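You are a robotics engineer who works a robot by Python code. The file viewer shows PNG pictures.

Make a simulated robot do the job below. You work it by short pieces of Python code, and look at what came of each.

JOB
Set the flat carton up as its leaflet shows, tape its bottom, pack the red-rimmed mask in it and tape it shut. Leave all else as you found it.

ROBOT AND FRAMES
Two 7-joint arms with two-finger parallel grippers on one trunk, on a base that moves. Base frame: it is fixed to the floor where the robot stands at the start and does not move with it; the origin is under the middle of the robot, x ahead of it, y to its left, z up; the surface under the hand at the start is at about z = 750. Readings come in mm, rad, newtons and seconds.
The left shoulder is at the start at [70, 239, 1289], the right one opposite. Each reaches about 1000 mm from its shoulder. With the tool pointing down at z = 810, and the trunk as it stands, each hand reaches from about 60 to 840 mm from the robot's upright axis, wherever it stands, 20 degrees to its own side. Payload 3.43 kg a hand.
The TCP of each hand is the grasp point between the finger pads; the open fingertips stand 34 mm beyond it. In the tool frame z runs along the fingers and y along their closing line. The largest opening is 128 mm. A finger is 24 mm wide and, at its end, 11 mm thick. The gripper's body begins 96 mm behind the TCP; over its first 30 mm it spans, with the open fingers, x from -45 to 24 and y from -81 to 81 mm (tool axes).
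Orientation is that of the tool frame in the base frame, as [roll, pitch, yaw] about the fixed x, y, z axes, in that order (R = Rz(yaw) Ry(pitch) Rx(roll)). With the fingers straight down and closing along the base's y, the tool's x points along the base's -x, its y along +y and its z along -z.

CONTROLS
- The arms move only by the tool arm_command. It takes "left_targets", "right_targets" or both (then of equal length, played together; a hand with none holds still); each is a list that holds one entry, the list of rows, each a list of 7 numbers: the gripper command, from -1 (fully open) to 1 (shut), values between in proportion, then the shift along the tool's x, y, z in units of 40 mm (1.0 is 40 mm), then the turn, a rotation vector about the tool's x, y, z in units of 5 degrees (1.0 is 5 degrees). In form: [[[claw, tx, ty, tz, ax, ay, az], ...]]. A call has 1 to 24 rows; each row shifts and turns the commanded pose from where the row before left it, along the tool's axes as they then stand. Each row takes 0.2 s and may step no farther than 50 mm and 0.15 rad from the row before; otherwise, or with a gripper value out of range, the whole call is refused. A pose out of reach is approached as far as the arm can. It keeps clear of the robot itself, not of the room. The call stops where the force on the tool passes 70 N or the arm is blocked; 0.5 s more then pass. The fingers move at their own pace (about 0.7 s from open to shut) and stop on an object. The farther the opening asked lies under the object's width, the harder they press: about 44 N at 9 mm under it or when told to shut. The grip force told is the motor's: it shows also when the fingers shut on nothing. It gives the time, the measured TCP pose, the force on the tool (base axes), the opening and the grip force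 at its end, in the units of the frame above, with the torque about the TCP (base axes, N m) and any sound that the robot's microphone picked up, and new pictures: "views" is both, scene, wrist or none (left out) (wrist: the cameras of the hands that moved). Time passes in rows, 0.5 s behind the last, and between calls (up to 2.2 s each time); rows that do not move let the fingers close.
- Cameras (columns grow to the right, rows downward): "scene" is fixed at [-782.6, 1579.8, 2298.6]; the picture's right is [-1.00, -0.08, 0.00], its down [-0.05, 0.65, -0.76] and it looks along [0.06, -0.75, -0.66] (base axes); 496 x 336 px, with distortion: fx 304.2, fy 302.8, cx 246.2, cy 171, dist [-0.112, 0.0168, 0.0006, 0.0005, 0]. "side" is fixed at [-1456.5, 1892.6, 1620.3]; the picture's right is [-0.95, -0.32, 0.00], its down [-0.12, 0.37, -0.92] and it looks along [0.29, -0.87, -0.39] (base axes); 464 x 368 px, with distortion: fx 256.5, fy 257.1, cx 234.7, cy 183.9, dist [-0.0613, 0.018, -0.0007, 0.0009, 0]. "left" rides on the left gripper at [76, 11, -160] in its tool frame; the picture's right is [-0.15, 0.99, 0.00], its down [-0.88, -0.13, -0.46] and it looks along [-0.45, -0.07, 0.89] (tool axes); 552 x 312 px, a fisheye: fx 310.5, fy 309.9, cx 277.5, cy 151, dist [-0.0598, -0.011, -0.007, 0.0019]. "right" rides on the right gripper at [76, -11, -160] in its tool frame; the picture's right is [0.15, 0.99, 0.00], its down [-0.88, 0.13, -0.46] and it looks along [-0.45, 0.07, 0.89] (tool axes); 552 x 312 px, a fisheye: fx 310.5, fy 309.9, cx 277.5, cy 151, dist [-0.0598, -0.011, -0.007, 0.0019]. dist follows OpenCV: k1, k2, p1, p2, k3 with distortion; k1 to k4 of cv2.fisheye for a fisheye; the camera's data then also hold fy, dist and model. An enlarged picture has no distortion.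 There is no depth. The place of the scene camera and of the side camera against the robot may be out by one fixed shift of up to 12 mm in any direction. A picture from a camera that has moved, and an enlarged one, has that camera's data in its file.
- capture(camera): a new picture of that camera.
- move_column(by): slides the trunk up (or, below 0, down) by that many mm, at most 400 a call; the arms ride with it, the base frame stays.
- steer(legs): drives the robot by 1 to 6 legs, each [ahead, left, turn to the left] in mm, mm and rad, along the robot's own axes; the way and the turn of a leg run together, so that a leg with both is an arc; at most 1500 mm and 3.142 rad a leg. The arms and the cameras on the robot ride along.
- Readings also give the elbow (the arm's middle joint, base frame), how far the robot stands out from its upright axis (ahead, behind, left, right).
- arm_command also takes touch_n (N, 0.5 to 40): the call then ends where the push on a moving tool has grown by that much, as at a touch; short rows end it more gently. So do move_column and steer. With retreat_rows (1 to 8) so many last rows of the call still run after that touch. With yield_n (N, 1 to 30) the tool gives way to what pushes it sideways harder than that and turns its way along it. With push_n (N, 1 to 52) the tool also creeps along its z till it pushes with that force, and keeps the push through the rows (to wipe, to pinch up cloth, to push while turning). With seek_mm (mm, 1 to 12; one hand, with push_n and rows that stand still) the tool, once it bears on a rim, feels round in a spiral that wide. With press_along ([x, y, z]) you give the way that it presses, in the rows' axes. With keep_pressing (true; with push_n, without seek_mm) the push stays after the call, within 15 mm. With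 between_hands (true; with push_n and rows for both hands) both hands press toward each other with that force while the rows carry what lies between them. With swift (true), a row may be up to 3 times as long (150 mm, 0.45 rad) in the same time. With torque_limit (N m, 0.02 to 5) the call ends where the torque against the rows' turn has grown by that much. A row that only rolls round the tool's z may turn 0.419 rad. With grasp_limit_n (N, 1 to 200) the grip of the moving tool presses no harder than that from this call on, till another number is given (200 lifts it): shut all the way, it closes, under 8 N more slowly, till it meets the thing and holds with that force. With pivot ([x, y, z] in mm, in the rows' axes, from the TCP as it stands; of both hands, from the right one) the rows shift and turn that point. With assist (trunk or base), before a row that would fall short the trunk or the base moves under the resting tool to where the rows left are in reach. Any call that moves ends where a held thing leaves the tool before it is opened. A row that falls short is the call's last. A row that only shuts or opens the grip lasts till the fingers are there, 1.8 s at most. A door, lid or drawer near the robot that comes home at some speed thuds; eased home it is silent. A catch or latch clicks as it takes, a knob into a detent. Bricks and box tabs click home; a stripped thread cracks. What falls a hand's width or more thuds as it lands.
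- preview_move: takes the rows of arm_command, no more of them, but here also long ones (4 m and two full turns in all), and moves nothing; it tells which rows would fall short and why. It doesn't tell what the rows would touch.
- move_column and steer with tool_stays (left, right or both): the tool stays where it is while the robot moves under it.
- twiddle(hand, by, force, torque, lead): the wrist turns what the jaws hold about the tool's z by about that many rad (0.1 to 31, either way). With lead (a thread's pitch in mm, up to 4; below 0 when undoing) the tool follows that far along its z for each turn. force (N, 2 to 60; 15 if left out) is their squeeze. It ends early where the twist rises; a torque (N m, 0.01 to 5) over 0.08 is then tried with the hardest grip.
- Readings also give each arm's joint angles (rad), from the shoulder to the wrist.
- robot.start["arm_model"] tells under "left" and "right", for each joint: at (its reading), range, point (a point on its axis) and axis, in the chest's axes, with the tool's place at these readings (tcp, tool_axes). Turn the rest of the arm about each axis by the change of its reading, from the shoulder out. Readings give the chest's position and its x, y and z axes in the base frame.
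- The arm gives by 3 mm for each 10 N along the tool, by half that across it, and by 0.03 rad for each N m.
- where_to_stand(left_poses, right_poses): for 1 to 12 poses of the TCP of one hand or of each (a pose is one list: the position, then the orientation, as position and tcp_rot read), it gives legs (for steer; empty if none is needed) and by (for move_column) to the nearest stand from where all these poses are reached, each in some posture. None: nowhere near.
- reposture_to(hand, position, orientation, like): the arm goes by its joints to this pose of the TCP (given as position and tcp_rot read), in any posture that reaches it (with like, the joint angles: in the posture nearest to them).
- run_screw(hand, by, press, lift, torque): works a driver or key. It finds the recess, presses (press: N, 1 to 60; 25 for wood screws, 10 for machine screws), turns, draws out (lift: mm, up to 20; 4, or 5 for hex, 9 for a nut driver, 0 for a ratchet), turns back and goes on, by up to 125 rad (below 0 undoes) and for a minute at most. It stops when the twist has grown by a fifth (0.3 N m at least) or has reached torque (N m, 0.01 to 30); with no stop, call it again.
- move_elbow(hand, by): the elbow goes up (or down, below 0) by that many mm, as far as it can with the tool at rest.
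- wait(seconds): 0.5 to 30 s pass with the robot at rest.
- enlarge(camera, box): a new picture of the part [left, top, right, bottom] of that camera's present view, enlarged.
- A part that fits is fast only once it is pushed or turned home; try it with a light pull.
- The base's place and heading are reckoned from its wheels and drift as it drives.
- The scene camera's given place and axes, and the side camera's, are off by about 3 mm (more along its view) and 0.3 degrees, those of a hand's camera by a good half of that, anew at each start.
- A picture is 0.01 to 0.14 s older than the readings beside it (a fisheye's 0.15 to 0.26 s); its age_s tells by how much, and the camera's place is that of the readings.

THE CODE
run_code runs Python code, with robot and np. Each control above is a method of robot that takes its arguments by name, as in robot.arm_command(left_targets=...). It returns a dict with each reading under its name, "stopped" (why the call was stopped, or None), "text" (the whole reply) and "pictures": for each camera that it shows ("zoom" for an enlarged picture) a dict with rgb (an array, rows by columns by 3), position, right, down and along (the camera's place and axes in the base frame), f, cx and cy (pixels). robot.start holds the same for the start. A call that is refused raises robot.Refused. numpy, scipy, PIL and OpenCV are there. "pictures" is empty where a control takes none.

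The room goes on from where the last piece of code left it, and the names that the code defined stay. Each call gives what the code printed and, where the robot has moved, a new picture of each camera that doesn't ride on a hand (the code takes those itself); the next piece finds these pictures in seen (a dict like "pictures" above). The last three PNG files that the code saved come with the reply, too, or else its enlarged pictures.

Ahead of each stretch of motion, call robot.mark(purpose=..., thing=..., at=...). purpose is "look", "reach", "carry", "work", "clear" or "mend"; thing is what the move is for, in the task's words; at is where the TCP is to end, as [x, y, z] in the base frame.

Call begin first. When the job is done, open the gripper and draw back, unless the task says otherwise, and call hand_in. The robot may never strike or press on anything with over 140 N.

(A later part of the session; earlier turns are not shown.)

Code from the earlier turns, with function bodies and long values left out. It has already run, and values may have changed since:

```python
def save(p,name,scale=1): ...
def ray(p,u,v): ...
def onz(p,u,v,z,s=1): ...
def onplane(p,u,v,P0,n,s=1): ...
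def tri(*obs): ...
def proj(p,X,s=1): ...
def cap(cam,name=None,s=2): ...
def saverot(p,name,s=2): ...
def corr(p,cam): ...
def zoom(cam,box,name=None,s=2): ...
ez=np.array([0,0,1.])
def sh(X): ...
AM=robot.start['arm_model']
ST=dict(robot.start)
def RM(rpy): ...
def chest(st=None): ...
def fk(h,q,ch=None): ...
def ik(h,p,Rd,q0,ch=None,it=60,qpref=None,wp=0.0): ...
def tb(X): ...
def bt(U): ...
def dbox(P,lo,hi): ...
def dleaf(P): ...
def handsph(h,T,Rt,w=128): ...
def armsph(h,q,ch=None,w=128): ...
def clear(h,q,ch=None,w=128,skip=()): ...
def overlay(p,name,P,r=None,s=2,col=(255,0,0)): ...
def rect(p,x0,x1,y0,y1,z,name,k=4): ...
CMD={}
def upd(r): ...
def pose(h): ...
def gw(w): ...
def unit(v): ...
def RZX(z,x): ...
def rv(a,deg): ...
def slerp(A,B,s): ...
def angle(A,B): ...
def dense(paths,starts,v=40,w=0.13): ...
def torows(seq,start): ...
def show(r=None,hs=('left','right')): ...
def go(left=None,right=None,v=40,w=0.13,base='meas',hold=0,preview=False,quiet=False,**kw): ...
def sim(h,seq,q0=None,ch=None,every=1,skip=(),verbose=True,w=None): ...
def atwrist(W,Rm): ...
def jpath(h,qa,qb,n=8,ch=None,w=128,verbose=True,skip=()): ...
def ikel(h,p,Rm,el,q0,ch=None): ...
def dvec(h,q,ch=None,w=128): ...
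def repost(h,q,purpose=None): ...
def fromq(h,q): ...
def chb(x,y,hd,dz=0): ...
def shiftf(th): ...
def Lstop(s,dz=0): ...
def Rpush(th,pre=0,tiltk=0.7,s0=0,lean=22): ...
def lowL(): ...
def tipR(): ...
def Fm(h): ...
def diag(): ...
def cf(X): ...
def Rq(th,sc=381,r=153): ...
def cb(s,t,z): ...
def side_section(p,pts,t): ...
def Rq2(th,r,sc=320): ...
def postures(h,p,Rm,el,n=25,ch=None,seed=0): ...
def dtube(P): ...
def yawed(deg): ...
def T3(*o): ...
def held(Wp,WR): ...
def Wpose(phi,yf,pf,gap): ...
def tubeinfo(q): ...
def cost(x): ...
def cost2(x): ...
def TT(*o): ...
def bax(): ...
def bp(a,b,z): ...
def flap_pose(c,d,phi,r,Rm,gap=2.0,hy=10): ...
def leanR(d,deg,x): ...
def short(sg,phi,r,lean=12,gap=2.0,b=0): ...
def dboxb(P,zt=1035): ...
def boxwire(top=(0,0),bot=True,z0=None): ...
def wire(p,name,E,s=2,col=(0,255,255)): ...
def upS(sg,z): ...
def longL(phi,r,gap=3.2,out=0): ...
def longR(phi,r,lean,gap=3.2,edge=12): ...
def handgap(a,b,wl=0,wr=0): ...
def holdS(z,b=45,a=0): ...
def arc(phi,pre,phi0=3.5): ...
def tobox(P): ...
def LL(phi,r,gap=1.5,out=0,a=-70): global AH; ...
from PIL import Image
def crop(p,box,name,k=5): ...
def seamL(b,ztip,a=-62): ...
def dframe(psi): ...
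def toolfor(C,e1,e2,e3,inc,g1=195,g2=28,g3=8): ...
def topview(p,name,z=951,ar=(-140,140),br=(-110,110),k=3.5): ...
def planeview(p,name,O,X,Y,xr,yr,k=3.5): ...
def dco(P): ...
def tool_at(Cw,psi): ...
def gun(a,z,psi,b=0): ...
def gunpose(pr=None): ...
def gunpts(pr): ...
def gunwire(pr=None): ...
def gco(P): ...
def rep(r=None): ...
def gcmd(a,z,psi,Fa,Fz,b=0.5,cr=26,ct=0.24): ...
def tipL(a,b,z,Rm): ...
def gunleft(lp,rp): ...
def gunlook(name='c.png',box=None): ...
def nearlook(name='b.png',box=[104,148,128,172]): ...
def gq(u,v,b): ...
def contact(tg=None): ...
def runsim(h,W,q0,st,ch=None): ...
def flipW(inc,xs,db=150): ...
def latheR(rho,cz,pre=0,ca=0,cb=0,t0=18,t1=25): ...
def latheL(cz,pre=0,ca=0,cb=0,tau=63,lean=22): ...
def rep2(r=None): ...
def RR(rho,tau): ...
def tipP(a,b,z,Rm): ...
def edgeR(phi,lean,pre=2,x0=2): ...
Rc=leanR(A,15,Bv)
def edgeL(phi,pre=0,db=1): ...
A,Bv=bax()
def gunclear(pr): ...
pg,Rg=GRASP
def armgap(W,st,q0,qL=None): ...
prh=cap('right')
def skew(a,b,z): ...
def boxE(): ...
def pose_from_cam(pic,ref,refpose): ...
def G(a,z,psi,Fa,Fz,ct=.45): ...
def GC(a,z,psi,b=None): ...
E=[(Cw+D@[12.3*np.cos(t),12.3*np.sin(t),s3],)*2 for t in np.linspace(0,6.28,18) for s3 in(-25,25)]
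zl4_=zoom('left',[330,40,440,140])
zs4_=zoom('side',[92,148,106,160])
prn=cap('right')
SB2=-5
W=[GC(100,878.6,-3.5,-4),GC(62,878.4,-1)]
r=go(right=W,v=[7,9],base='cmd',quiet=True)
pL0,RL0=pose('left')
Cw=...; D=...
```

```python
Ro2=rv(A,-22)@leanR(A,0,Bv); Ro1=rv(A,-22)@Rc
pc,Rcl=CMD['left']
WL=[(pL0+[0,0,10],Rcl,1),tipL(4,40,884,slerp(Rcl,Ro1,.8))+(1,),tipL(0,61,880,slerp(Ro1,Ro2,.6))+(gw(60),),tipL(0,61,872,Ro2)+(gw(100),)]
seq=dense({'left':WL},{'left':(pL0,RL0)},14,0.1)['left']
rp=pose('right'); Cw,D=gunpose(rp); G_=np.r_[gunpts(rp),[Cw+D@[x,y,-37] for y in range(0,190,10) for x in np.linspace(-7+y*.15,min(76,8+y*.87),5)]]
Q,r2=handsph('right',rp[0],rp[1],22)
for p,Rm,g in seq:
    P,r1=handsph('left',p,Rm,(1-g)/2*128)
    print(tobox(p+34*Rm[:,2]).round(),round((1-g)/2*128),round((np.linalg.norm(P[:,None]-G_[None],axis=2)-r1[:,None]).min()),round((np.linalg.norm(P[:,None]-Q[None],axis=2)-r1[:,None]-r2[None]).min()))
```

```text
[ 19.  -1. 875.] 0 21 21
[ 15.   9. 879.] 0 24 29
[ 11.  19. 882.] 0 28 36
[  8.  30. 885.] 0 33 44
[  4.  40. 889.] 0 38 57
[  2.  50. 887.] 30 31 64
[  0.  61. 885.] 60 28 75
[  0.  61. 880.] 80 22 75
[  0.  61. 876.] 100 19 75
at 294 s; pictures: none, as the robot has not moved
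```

```python
WL2=WL+[tipL(0,61,860,Ro2)+(gw(100),)]
robot.mark(purpose='work',thing='carton (hold it down beside the seam)',at=WL2[-1][0].tolist())
r=go(left=WL2,v=[12,22,16,8,6],w=0.12,base='cmd',quiet=True,hold=1)
rep(r); rep2(); print(ST['left_gripper_width'])
plh=cap('left','b.png',2)
pz=zoom('side',[78,128,148,188]); wire(pz,'a.png',boxE())
```

```text
roller [ 60.3  -3.  881.9] psi -0.9 F(a,b,z) [ 0.7 -0.   9.4] T [-0.11, 0.21, -0.01] w 21.8 | left [ -1.4  61.4 869.6] [-2.5, 1.2, 10.1] | (None, None, None)
left tip [ -1.4  61.4 869.6] F [-2.4  1.3 10.1] T [-0.04  0.11 -0.01] q [ 1.1   0.7  -1.38  1.8   1.44 -1.23 -0.7 ]
right tip [  96.6   16.7 1090.7] F [ 0.7 -0.   5.2] T [-0.1   0.21 -0.01] q [ 0.78  0.48 -1.12  1.4   0.09  0.81 -2.21]
99.8
at 296 s; pictures: scene, side, b.png, a.png
```

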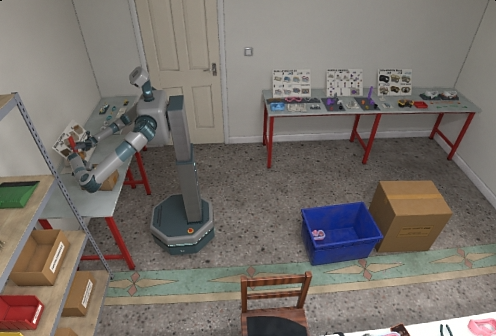

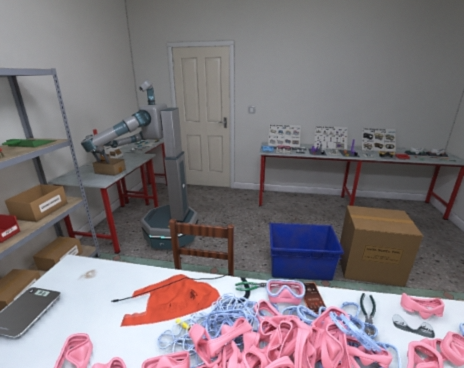

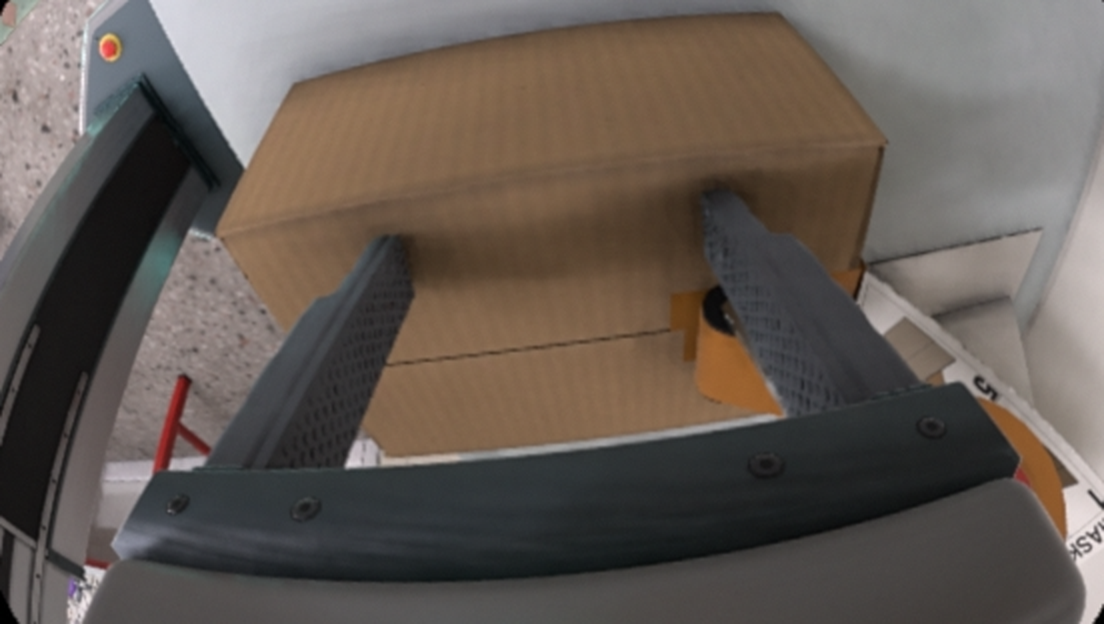

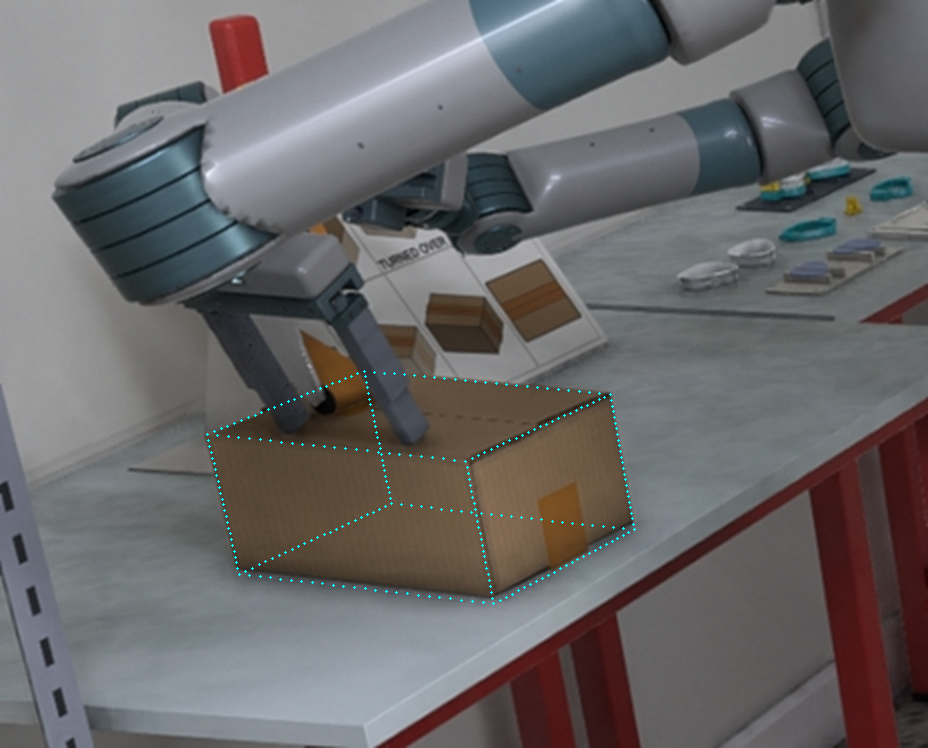

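```python
XL,e1_=tri((zl4_,707,370,2),(zs4_,404,541,2)); XR,e2_=tri((zl4_,664,925,2),(zs4_,514,498,2))
print(tobox(XL),e1_,tobox(XR),e2_)
Cm,Dm=gunpose(gun(115.3,880.7,-4.2,-3)); print(Dm.T@(XL-Cm),Dm.T@(XR-Cm))
Cw,D=gunpose()
E=[(Cw+D@[12.3*np.cos(t),12.3*np.sin(t),s3],)*2 for t in np.linspace(0,6.28,18) for s3 in(-25,25)]
zl5_=zoom('left',[320,125,400,215]); wire(zl5_,'b.png',E)
zs5_=zoom('side',[96,150,110,162]); wire(zs5_,'a.png',E)
```

```text
[114.524  25.683 880.92 ] [1.2875440803914278, 1.2875440803917075] [115.221 -24.084 880.421] [0.45379006627292556, 0.45379006627312407]
[ -0.79    0.162 -28.683] [-0.059 -0.284 21.084]
at 296 s; pictures: b.png, a.png
```

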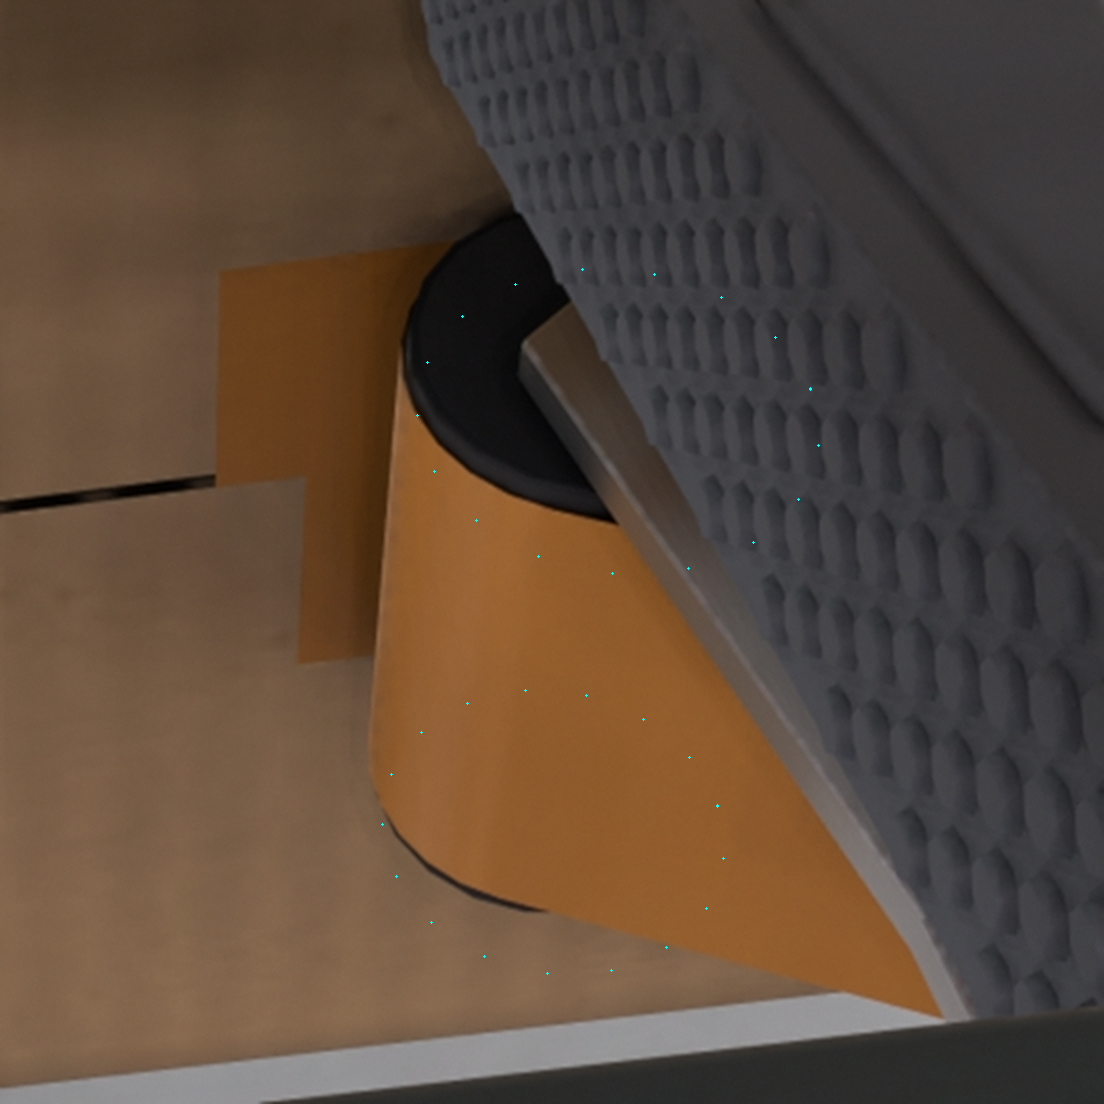

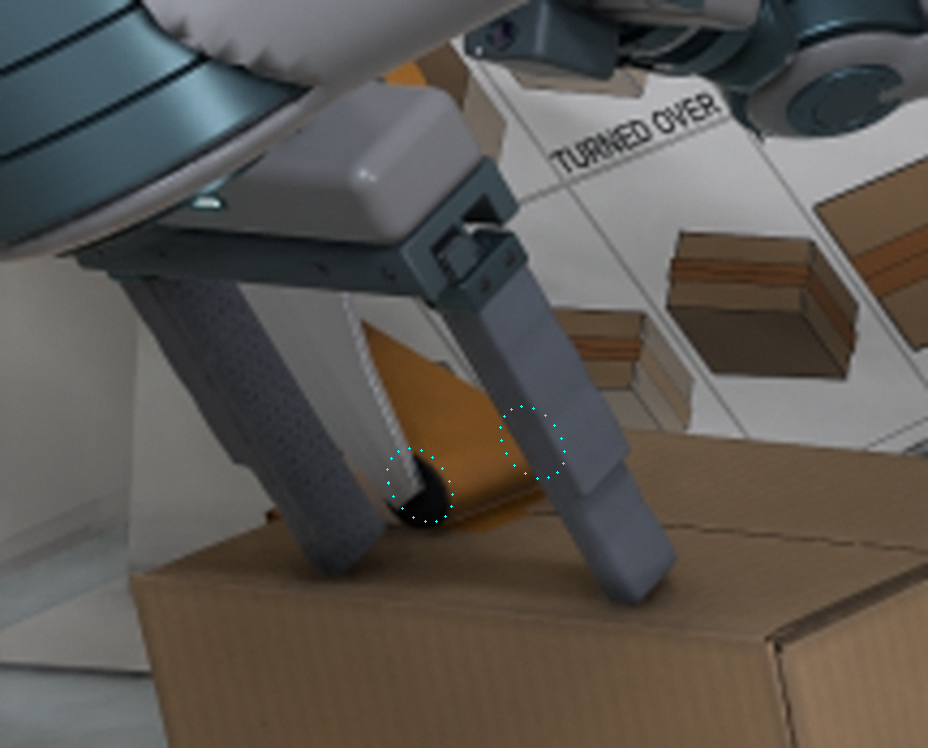

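```python
def G(a,z,psi,Fa,Fz,ct=.35,b=None): return gcmd(a,z,psi,Fa,Fz,SB2 if b is None else b,ct=ct)+(1,)
print(tobox(gunpose(G(60.3,881.9,-1,0.8,9.3)[:2])[0]),tobox(gunpose(CMD['right'])[0]))
SB2=-5.5
W=[G(50,881.7,0,1,9.3),G(0,881.6,7,1,9.3),G(-50,881.5,15,1,9.3),G(-104,881.4,24,1,9.3)]
q=runsim('right',W+[GC(-134,876.5,30),GC(-130,858,50),GC(-129.5,808,54)],ST['right_joint angles'],pose('right'))
robot.mark(purpose='work',thing='tape (roll it along the top seam of the carton)',at=W[-1][0].tolist())
r=go(right=W,left=[tipL(0,61,857.5,Ro2)+(gw(100),)],v=[7,13,13,12],base='cmd',quiet=True)
rep(r); rep2()
plh=cap('left','b.png',2)
pz=zoom('side',[78,128,148,188]); wire(pz,'a.png',boxE())
print(tobox(gunpose(CMD['right'])[0]))
```

```text
[ 60.945  -5.    878.472] [ 62.   -5.  878.4]
   [ 541.    7. 1073.] err 0 elb [ 353. -475. 1024.] wr [ 551. -206.  971.] [0.76, 0.48, -1.12, 1.42, 0.08, 0.8, -2.23] [('leaf', (155, 78)), ('table', (175, 21))]
   [ 466.    4. 1075.] err 0 elb [ 325. -503. 1007.] wr [ 488. -208.  974.] [0.67, 0.54, -1.1, 1.64, 0.03, 0.71, -2.36] [('table', (178, 21)), ('leaf', (218, 78))]
   [ 387.    0. 1075.] err 0 elb [ 296. -524.  993.] wr [ 423. -211.  976.] [0.57, 0.58, -1.11, 1.84, -0.06, 0.62, -2.5] [('table', (175, 12)), ('leaf', (283, 79))]
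   [ 302.   -3. 1068.] err 0 elb [ 266. -541.  979.] wr [ 353. -214.  976.] [0.48, 0.61, -1.14, 2.01, -0.17, 0.54, -2.64] [('table', (170, 13)), ('leaf', (350, 21))]
   [ 256.   -5. 1061.] err 0 elb [ 251. -548.  972.] wr [ 316. -216.  974.] [0.44, 0.62, -1.18, 2.08, -0.25, 0.5, -2.72] [('table', (171, 14)), ('leaf', (380, 21))]
   [ 200.   -7. 1008.] err 0 elb [ 237. -551.  966.] wr [ 288. -217.  944.] [0.4, 0.62, -1.25, 2.06, -0.48, 0.55, -2.94] [('table', (151, 21)), ('leaf', (390, 21))]
   [191.  -8. 949.] err 0 elb [ 197. -540.  940.] wr [ 283. -217.  890.] [0.27, 0.57, -1.16, 1.93, -0.61, 0.7, -2.98] [('table', (100, 21)), ('leaf', (374, 21))]
roller [-107.4   -3.5  881. ] psi 24.9 F(a,b,z) [0.2 0.8 7.9] T [-0.05, -0.38, -0.02] w 21.8 | left [ -1.4  61.4 869.4] [-4.9, -0.4, 18.0] | (None, 'rip, rip, rip, rip', None)
left tip [ -1.4  61.4 869.4] F [-4.9 -0.2 18. ] T [-0.06  0.15 -0.01] q [ 1.1   0.7  -1.38  1.79  1.44 -1.23 -0.71]
right tip [-165.7   15.7 1084.7] F [0.2 0.8 3.7] T [-0.07 -0.38 -0.02] q [ 0.48  0.61 -1.14  2.03 -0.19  0.54 -2.64]
[-107.582   -5.5    877.316]
at 302 s; pictures: scene, side, b.png, a.png
```

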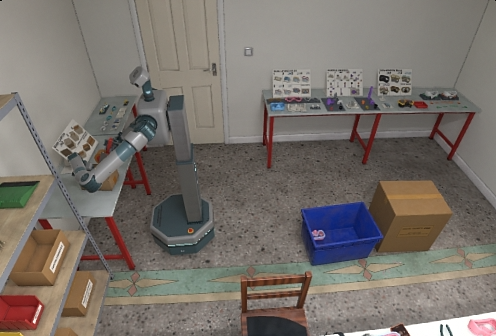

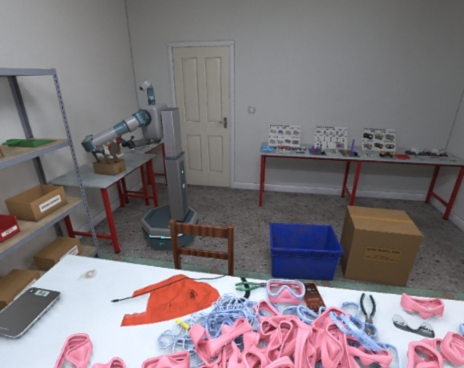

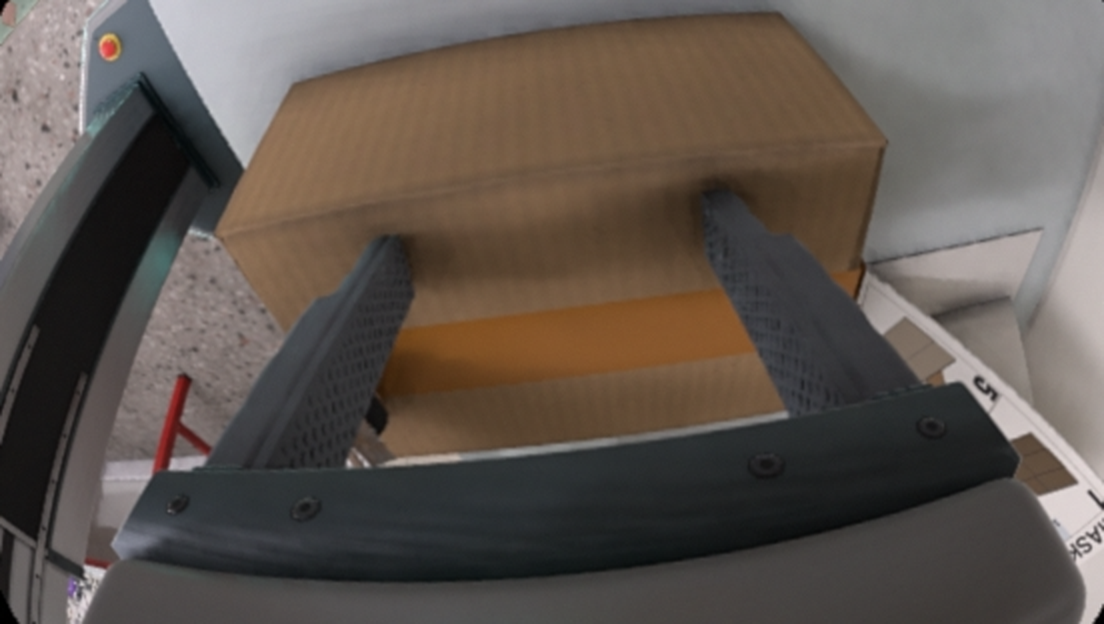

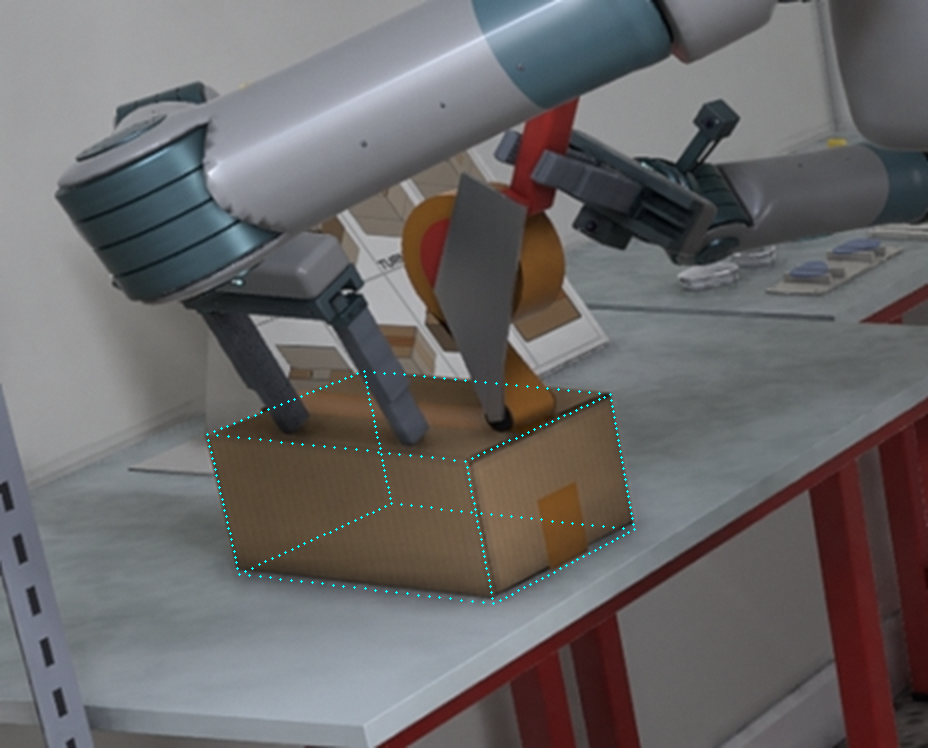

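```python
SB2=-6.5
W=[GC(-122,876.6,26),GC(-135,875.5,30),GC(-133,868,39),GC(-130.5,858,48),GC(-129.5,849,53)]
robot.mark(purpose='work',thing='tape (roll it over the near edge and down the near end wall)',at=GC(-129.5,808,53)[0].tolist())
r=go(right=W,v=[7,8,14,14,12],w=0.07,base='cmd',quiet=True)
rep(r); rep2()
Cw,D=gunpose()
E=[(Cw+D@[12.3*np.cos(t),12.3*np.sin(t),s3-3.8],)*2 for t in np.linspace(0,6.28,18) for s3 in(-25,25)]
pz=zoom('side',[102,146,130,176]); wire(pz,'a.png',boxE()+E)
zoom('scene',[85,150,130,200],'c.png',2)
```

```text
roller [-136.5   -5.6  845.1] psi 51.7 F(a,b,z) [-4.7 -0.6  1.1] T [-0.07, 1.03, 0.09] w 21.8 | left [ -0.6  61.3 868. ] [-2.1, -0.5, 16.4] | (None, 'rip', None)
left tip [ -0.6  61.3 868. ] F [-2.1 -0.4 16.4] T [-0.03  0.1   0.07] q [ 1.1   0.69 -1.38  1.78  1.44 -1.23 -0.71]
right tip [-280.3   14.1 1000.6] F [-4.7 -0.6 -3.1] T [-0.03  1.03  0.09] q [ 0.2   0.56 -1.03  2.05 -0.79  0.69 -2.72]
at 305 s; pictures: scene, side, a.png, c.png
```

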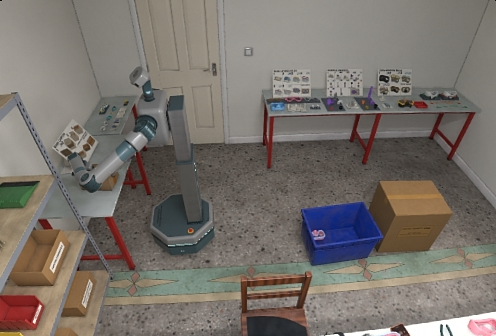

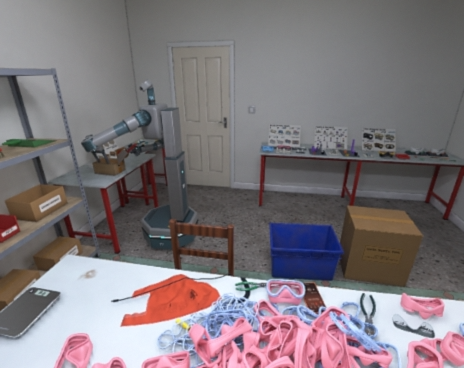

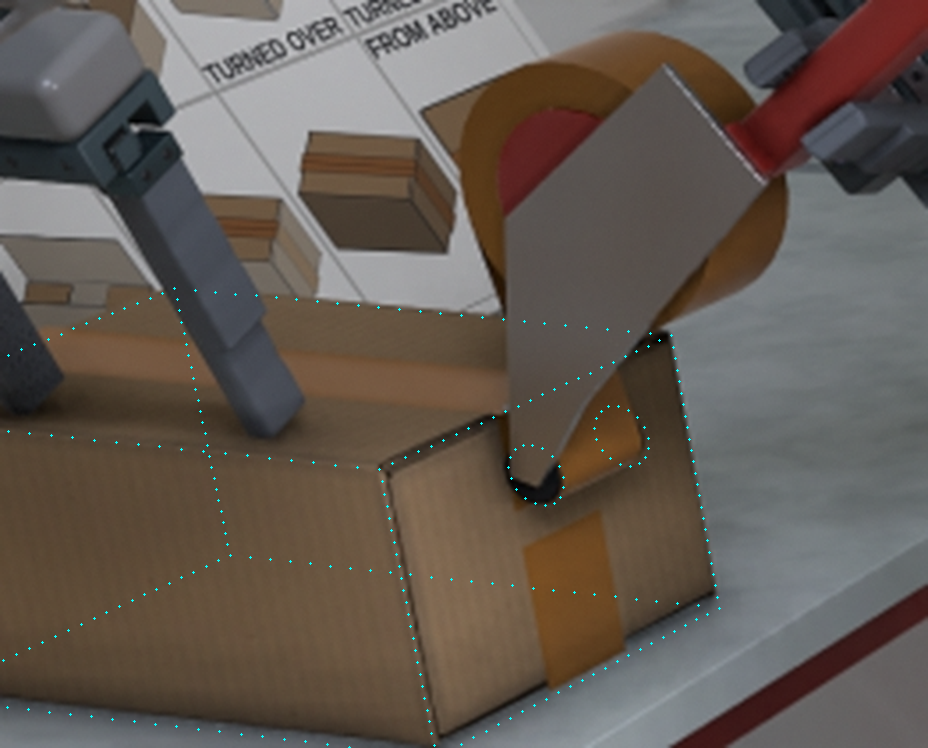

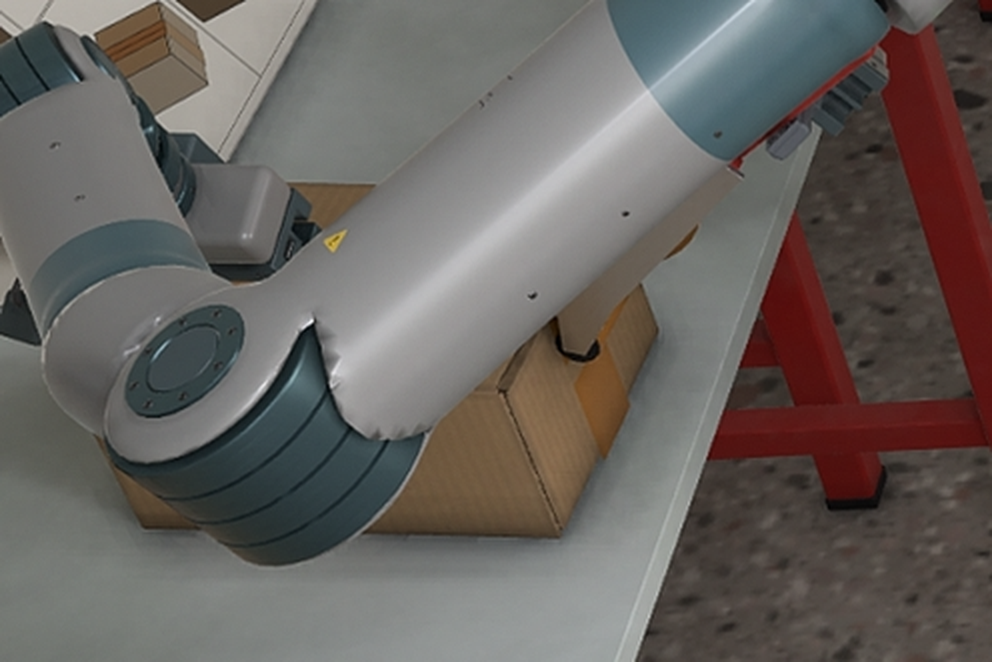

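```python
W=[GC(-128.7,838,53),GC(-128.7,811,53)]
r=go(right=W,v=[7,8],w=0.07,base='cmd',quiet=True)
rep(r); rep2()
Cw,D=gunpose()
E=[(Cw+D@[12.3*np.cos(t),12.3*np.sin(t),s3-3.8],)*2 for t in np.linspace(0,6.28,18) for s3 in(-25,25)]
pz=zoom('side',[106,150,130,176]); wire(pz,'a.png',E)
```

```text
roller [-135.5   -5.6  807.6] psi 51.6 F(a,b,z) [-6.1  0.1  0.9] T [-0.13, 1.0, 0.11] w 21.8 | left [ -0.   61.3 868. ] [-1.4, -0.7, 15.8] | (None, 'rip, snap, rip', None)
left tip [ -0.   61.3 868. ] F [-1.4 -0.6 15.8] T [-0.04  0.09  0.06] q [ 1.1   0.69 -1.38  1.78  1.44 -1.23 -0.71]
right tip [-279.3   14.1  963.2] F [-6.1  0.1 -3.3] T [-0.09  1.    0.11] q [ 0.13  0.51 -0.96  1.95 -0.82  0.8  -2.77]
at 307 s; pictures: scene, side, a.png
```

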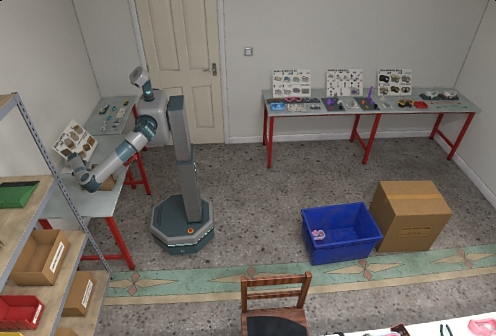

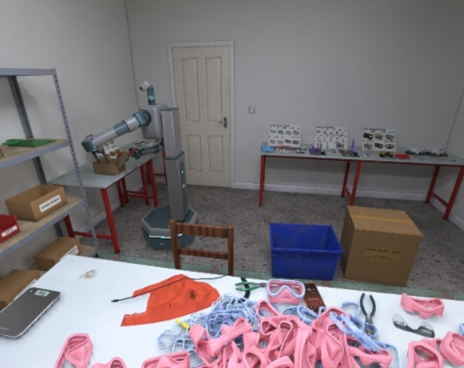

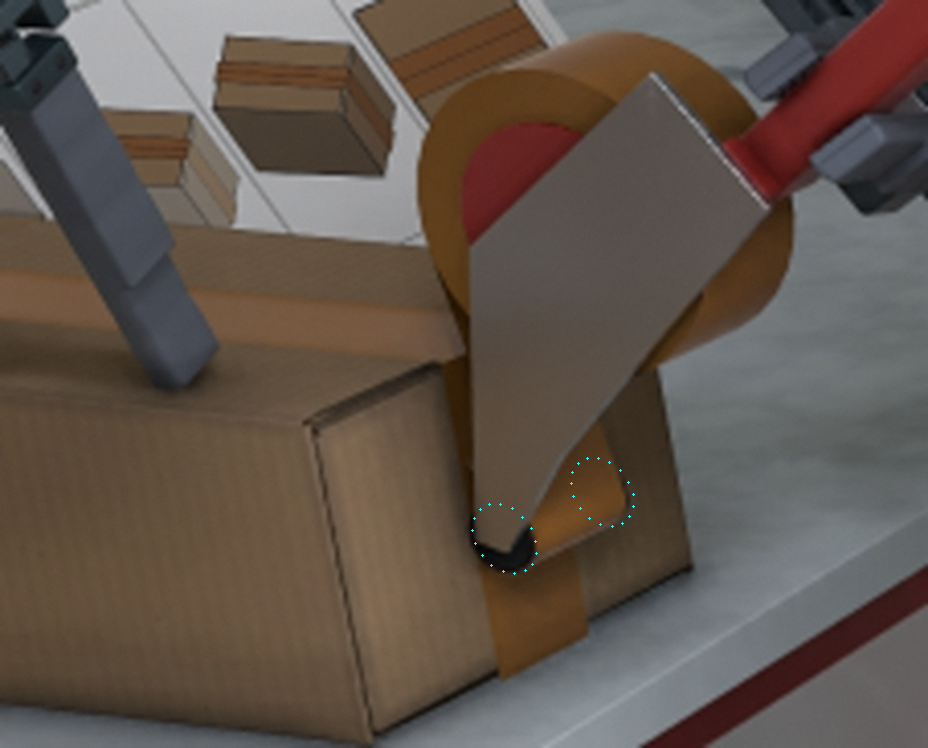

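```python
W=[GC(-128,810.5,45),GC(-127.5,810,39)]
robot.mark(purpose='work',thing='tape (cut it on the dispenser blade)',at=W[-1][0].tolist())
r=go(right=W,v=14,w=0.05,base='cmd',quiet=True,hold=1)
rep(r); rep2()
Cw,D=gunpose()
E=[(Cw+D@[12.3*np.cos(t),12.3*np.sin(t),s3-3.8],)*2 for t in np.linspace(0,6.28,18) for s3 in(-25,25)]
pz=zoom('side',[106,150,130,176]); wire(pz,'a.png',E)
```

```text
roller [-137.5   -6.4  807.7] psi 37.6 F(a,b,z) [-8.  -1.   1.2] T [-0.28, 1.21, 0.16] w 21.8 | left [  0.   62.6 869.2] [1.5, 0.4, 15.4] | (None, 'snap', None)
left tip [  0.   62.6 869.2] F [ 1.5  0.3 15.4] T [0.01 0.15 0.04] q [ 1.1   0.69 -1.38  1.78  1.44 -1.23 -0.71]
right tip [-239.2   12.6  993.6] F [-8. -1. -3.] T [-0.23  1.22  0.16] q [ 0.16  0.5  -0.93  1.93 -0.69  0.78 -2.59]
at 309 s; pictures: scene, side, a.png
```

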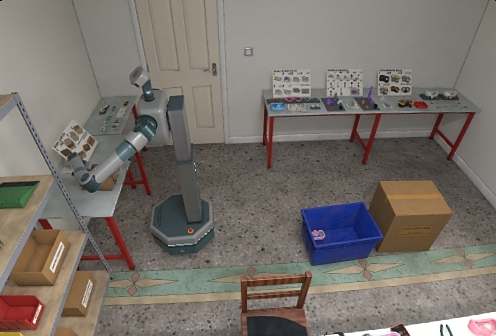

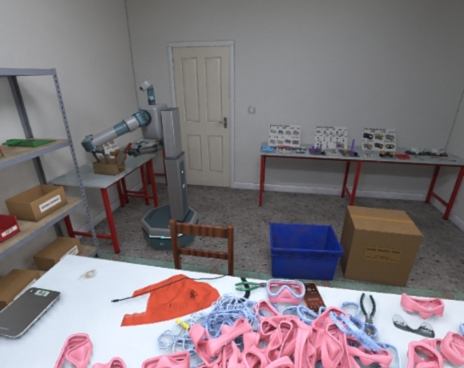

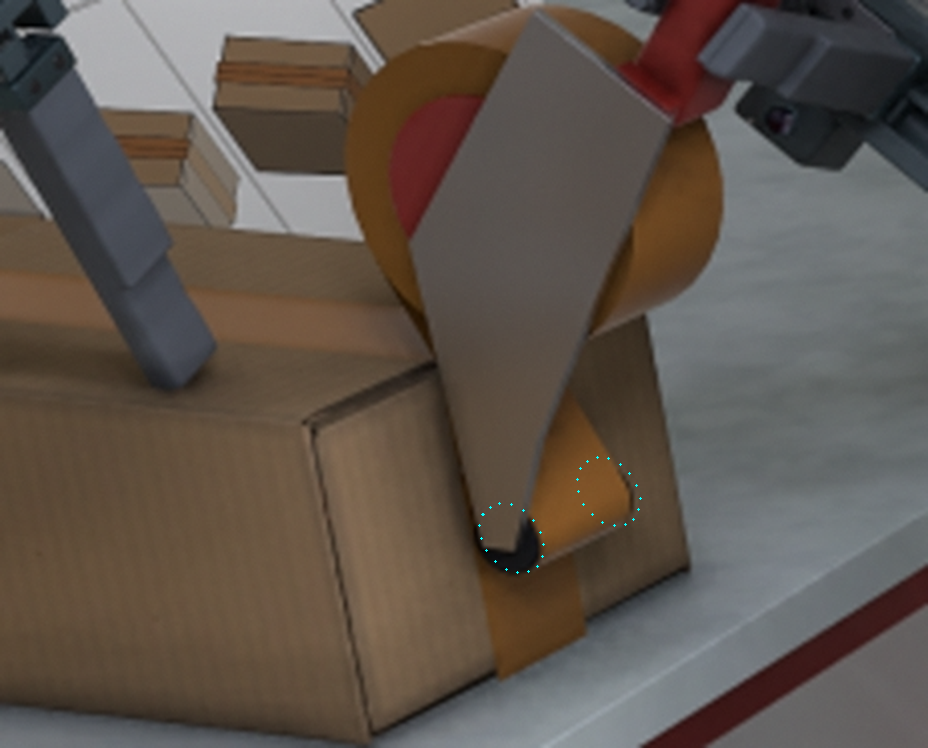

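```python
e1h=np.array([-0.325,0.946,0]); ph=pg+3*e1h; ph[2]=789.6
P1=gun(-172,815,38,-6.5)
WR=[P1+(1,),(np.array([255,-140,1035.]),slerp(P1[1],Rg,.25),1),(np.array([410,-315,965.]),slerp(P1[1],Rg,.7),1),(ph+[0,0,70],Rg,1),(ph+[0,0,8],Rg,1)]
o=armgap(WR,pose('right'),ST['right_joint angles']); print(o.T)
q=runsim('right',WR,ST['right_joint angles'],pose('right'))
pL0,RL0=pose('left')
def campos(p,Rm): return p+Rm@np.array([76,11,-160.])
for (a_,b_,z_,back,side) in[(120,70,935,22,15),(110,60,935,30,10),(150,70,935,15,15)]:
    Rl=rv(A,-side)@leanR(A,-back,Bv); T=tipP(a_,b_,z_,Rl)
    WL=[(pL0+[0,0,22],RL0,gw(100)),T+(-1,)]
    q=runsim('left',WL,ST['left_joint angles'],(pL0,RL0)); c=campos(*T); print('cam',tobox(c).round())
    pic=dict(plh); Rd=Rl@RL0.T
    pic.update(position=c,right=Rd@np.array(plh['right']),down=Rd@np.array(plh['down']),along=Rd@np.array(plh['along']))
    print(proj(pic,np.array([bp(121,b,z) for b in(-25,22) for z in(866,808,752)])).round().tolist())
```

```text
[[166 182 182 185 191 199 210 223 231 243 257 272 289 307 327 341 356 363 371 375 375 375 375 375 375 375]
 [ 85  95 104 117 135 154 174 196 217 237 245 247 253 262 274 289 307 309 310 315 324 336 347 349 352 356]
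 [ 49  53  57  63  69  76  84  93  87  84  81  80  79  80  82  86  90  85  81  77  75  72  68  48  27   6]
 [357 374 364 357 349 343 341 340 330 320 306 293 280 267 253 240 227 209 191 173 156 138 120 110 103 100]
 [ 22  39  31  24  16  27  58  87 109 131 145 159 172 185 183 183 186 179 177 178 185 195 207 207 207 207]
 [378 398 403 409 415 418 420 421 409 397 385 373 361 348 335 322 308 289 269 249 229 208 187 176 166 155]]
   [193.  -9. 989.] err 0 elb [ 140. -533.  917.] wr [ 265. -219.  909.] [0.11, 0.51, -0.96, 2.01, -0.73, 0.71, -2.6] [('table', (123, 21)), ('leaf', (398, 21))]
   [ 255. -140. 1035.] err 0 elb [ 204. -690. 1073.] wr [ 308. -370. 1039.] [0.32, 1.03, -0.98, 2.33, -0.76, 0.47, -2.15] [('table', (228, 54)), ('leaf', (421, 78))]
   [ 410. -315.  965.] err 0 elb [ 227. -738. 1204.] wr [ 443. -493. 1116.] [0.75, 1.3, -1.14, 2.05, -1.09, 0.85, -1.52] [('table', (183, 36)), ('leaf', (308, 78))]
   [ 509. -373.  860.] err 0 elb [ 298. -681. 1167.] wr [ 542. -467. 1074.] [0.91, 1.08, -1.28, 1.7, -1.48, 1.15, -1.23] [('table', (76, 52)), ('leaf', (187, 78))]
   [ 509. -373.  798.] err 0 elb [ 300. -666. 1139.] wr [ 542. -467. 1012.] [0.84, 1.02, -1.3, 1.59, -1.51, 1.07, -1.3] [('table', (14, 52)), ('leaf', (155, 78))]
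   [454.  94. 923.] err 0 elb [ 205.  416. 1156.] wr [ 449.  183. 1141.] [1.13, 0.7, -1.37, 1.79, 1.48, -1.26, -0.71] [('post', (70, 15)), ('board', (70, 15))]
   [587. 102. 965.] err 0 elb [ 345.  236. 1215.] wr [ 673.  162. 1177.] [1.36, 0.18, -1.43, 0.71, 1.73, -1.76, -1.25] [('post', (85, 10)), ('post2', (85, 10))]
cam [ 203.  189. 1085.]
[[323.0, 152.0], [334.0, 118.0], [342.0, 92.0], [315.0, 116.0], [328.0, 83.0], [336.0, 60.0]]
   [454.  94. 923.] err 0 elb [ 205.  416. 1156.] wr [ 449.  183. 1141.] [1.13, 0.7, -1.37, 1.79, 1.48, -1.26, -0.71] [('post', (70, 15)), ('board', (70, 15))]
   [582.  89. 964.] err 0 elb [ 365.  143. 1222.] wr [ 698.  129. 1165.] [1.38, -0.04, -1.51, 0.3, 1.71, -1.9, -1.41] [('wall', (142, 21)), ('leaf', (163, 78))]
cam [ 217.  163. 1082.]
[[341.0, 157.0], [357.0, 124.0], [369.0, 100.0], [335.0, 116.0], [353.0, 86.0], [365.0, 66.0]]
   [454.  94. 923.] err 0 elb [ 205.  416. 1156.] wr [ 449.  183. 1141.] [1.13, 0.7, -1.37, 1.79, 1.48, -1.26, -0.71] [('post', (70, 15)), ('board', (70, 15))]
   [613. 104. 967.] err 0 elb [ 343.  242. 1217.] wr [ 671.  165. 1187.] [1.36, 0.2, -1.41, 0.73, 1.68, -1.66, -1.24] [('post', (80, 10)), ('post2', (80, 10))]
cam [ 211.  191. 1094.]
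[[284.0, 152.0], [294.0, 119.0], [301.0, 93.0], [275.0, 117.0], [286.0, 85.0], [295.0, 62.0]]
at 309 s; pictures: none, as the robot has not moved
```

```python
P1=gun(-178,818,38,-6.5)
P2=(np.array([235,-140,1040.]),slerp(P1[1],Rg,.25))
Pm=(0.75*P1[0]+0.25*P2[0],slerp(P1[1],P2[1],.25))
WR=[gun(-150,810,39,-6.5)+(1,),P1+(1,),Pm+(1,),P2+(1,)]
print(armgap(WR,pose('right'),ST['right_joint angles']).T)
Rl=rv(A,-15)@leanR(A,-20,Bv); T=tipP(112,66,928,Rl)
WL=[None,None,(pL0+[0,2,22],RL0,gw(100)),T+(-1,)]
robot.mark(purpose='clear',thing='carton (draw the dispenser off it and let go)',at=P1[0].tolist())
r=go(right=WR[:2],v=[12,22],base='cmd',quiet=True)
rep(r)
if abs(ST['right_contact_force'][0])<1.5:
    robot.mark(purpose='look',thing='tape on the far end wall of the carton',at=T[0].tolist())
    r=go(right=WR[2:],left=WL[2:],v=[20,30],w=0.11,base='cmd',quiet=True)
    rep(r); rep2()
plh=cap('left','b.png',2)
pz=zoom('side',[86,140,132,180],'a.png',2)
```

```text
[[166 188 189 191 198 207 219 234]
 [ 85  99 105 114 132 153 177 200]
 [ 48  56  60  63  70  78  87  98]
 [352 381 374 370 365 359 359 360]
 [ 17  45  41  37  31  30  59  92]
 [377 404 410 416 426 432 436 441]]
roller [-177.9   -8.4  817. ] psi 38.2 F(a,b,z) [ 0.4 -0.6  0.6] T [-0.08, 0.3, 0.0] w 21.8 | left [  0.   62.6 869.2] [0.4, 0.1, 16.1] | (None, None, None)
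roller [-151.8 -215.9  869.1] psi 35.5 F(a,b,z) [ 0.3 -0.4  0. ] T [0.06, 0.22, 0.0] w 21.8 | left [111.1  64.8 927.6] [0.0, -0.6, 0.4] | (None, None, None)
left tip [111.1  64.8 927.6] F [-0.  -0.6  0.4] T [0.02 0.02 0.03] q [ 1.32  0.26 -1.4   0.92  1.7  -1.71 -1.12]
right tip [-237.2 -119.1 1038.3] F [ 0.3 -0.4 -4.2] T [0.07 0.22 0.  ] q [ 0.27  1.06 -1.    2.4  -0.77  0.43 -2.18]
at 313 s; pictures: scene, side, b.png, a.png
```

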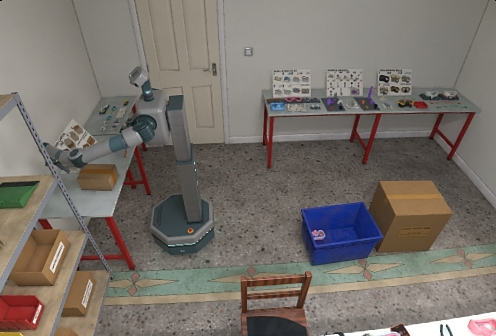

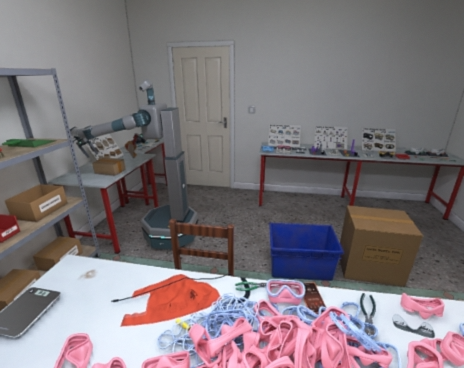

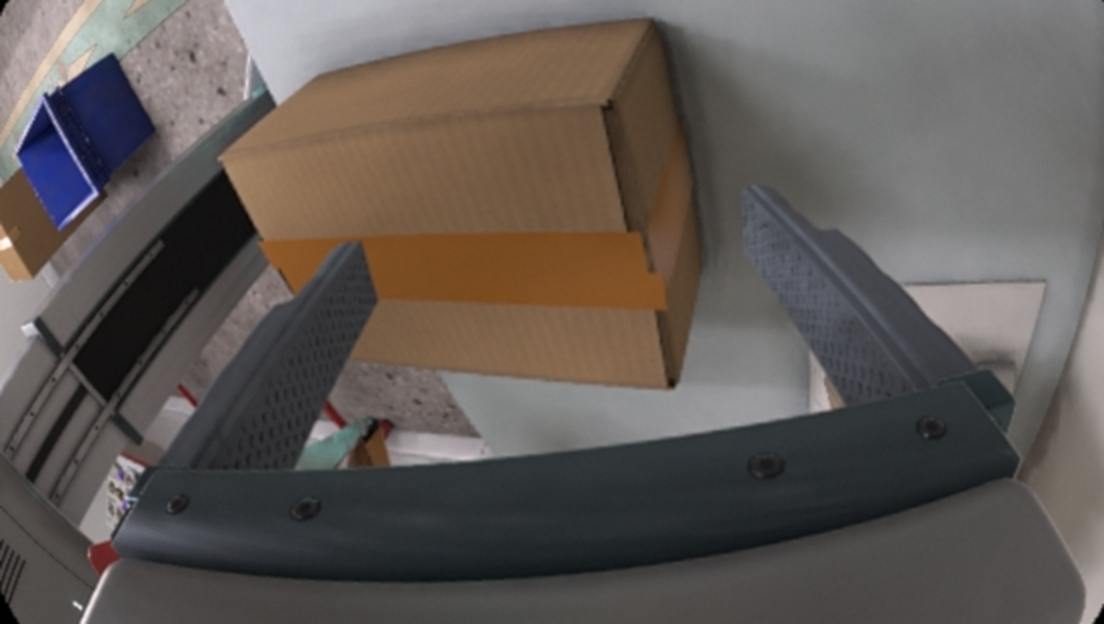

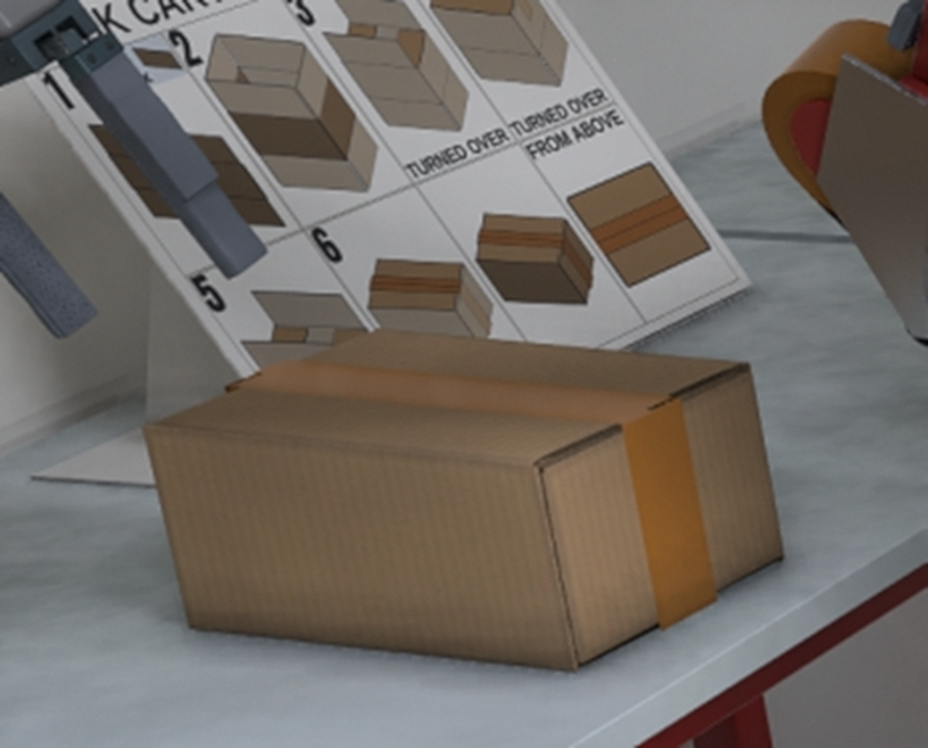

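```python
zf=zoom('left',[290,40,380,170],'b.png',2)
planeview(zf,'c.png',bp(122,0,0),Bv*1.0-0.0345*A,ez,(-70,70),(740,880),6)
zoom('side',[110,156,130,178],'a.png',2)
```

```text
at 313 s; pictures: b.png, c.png, a.png
```

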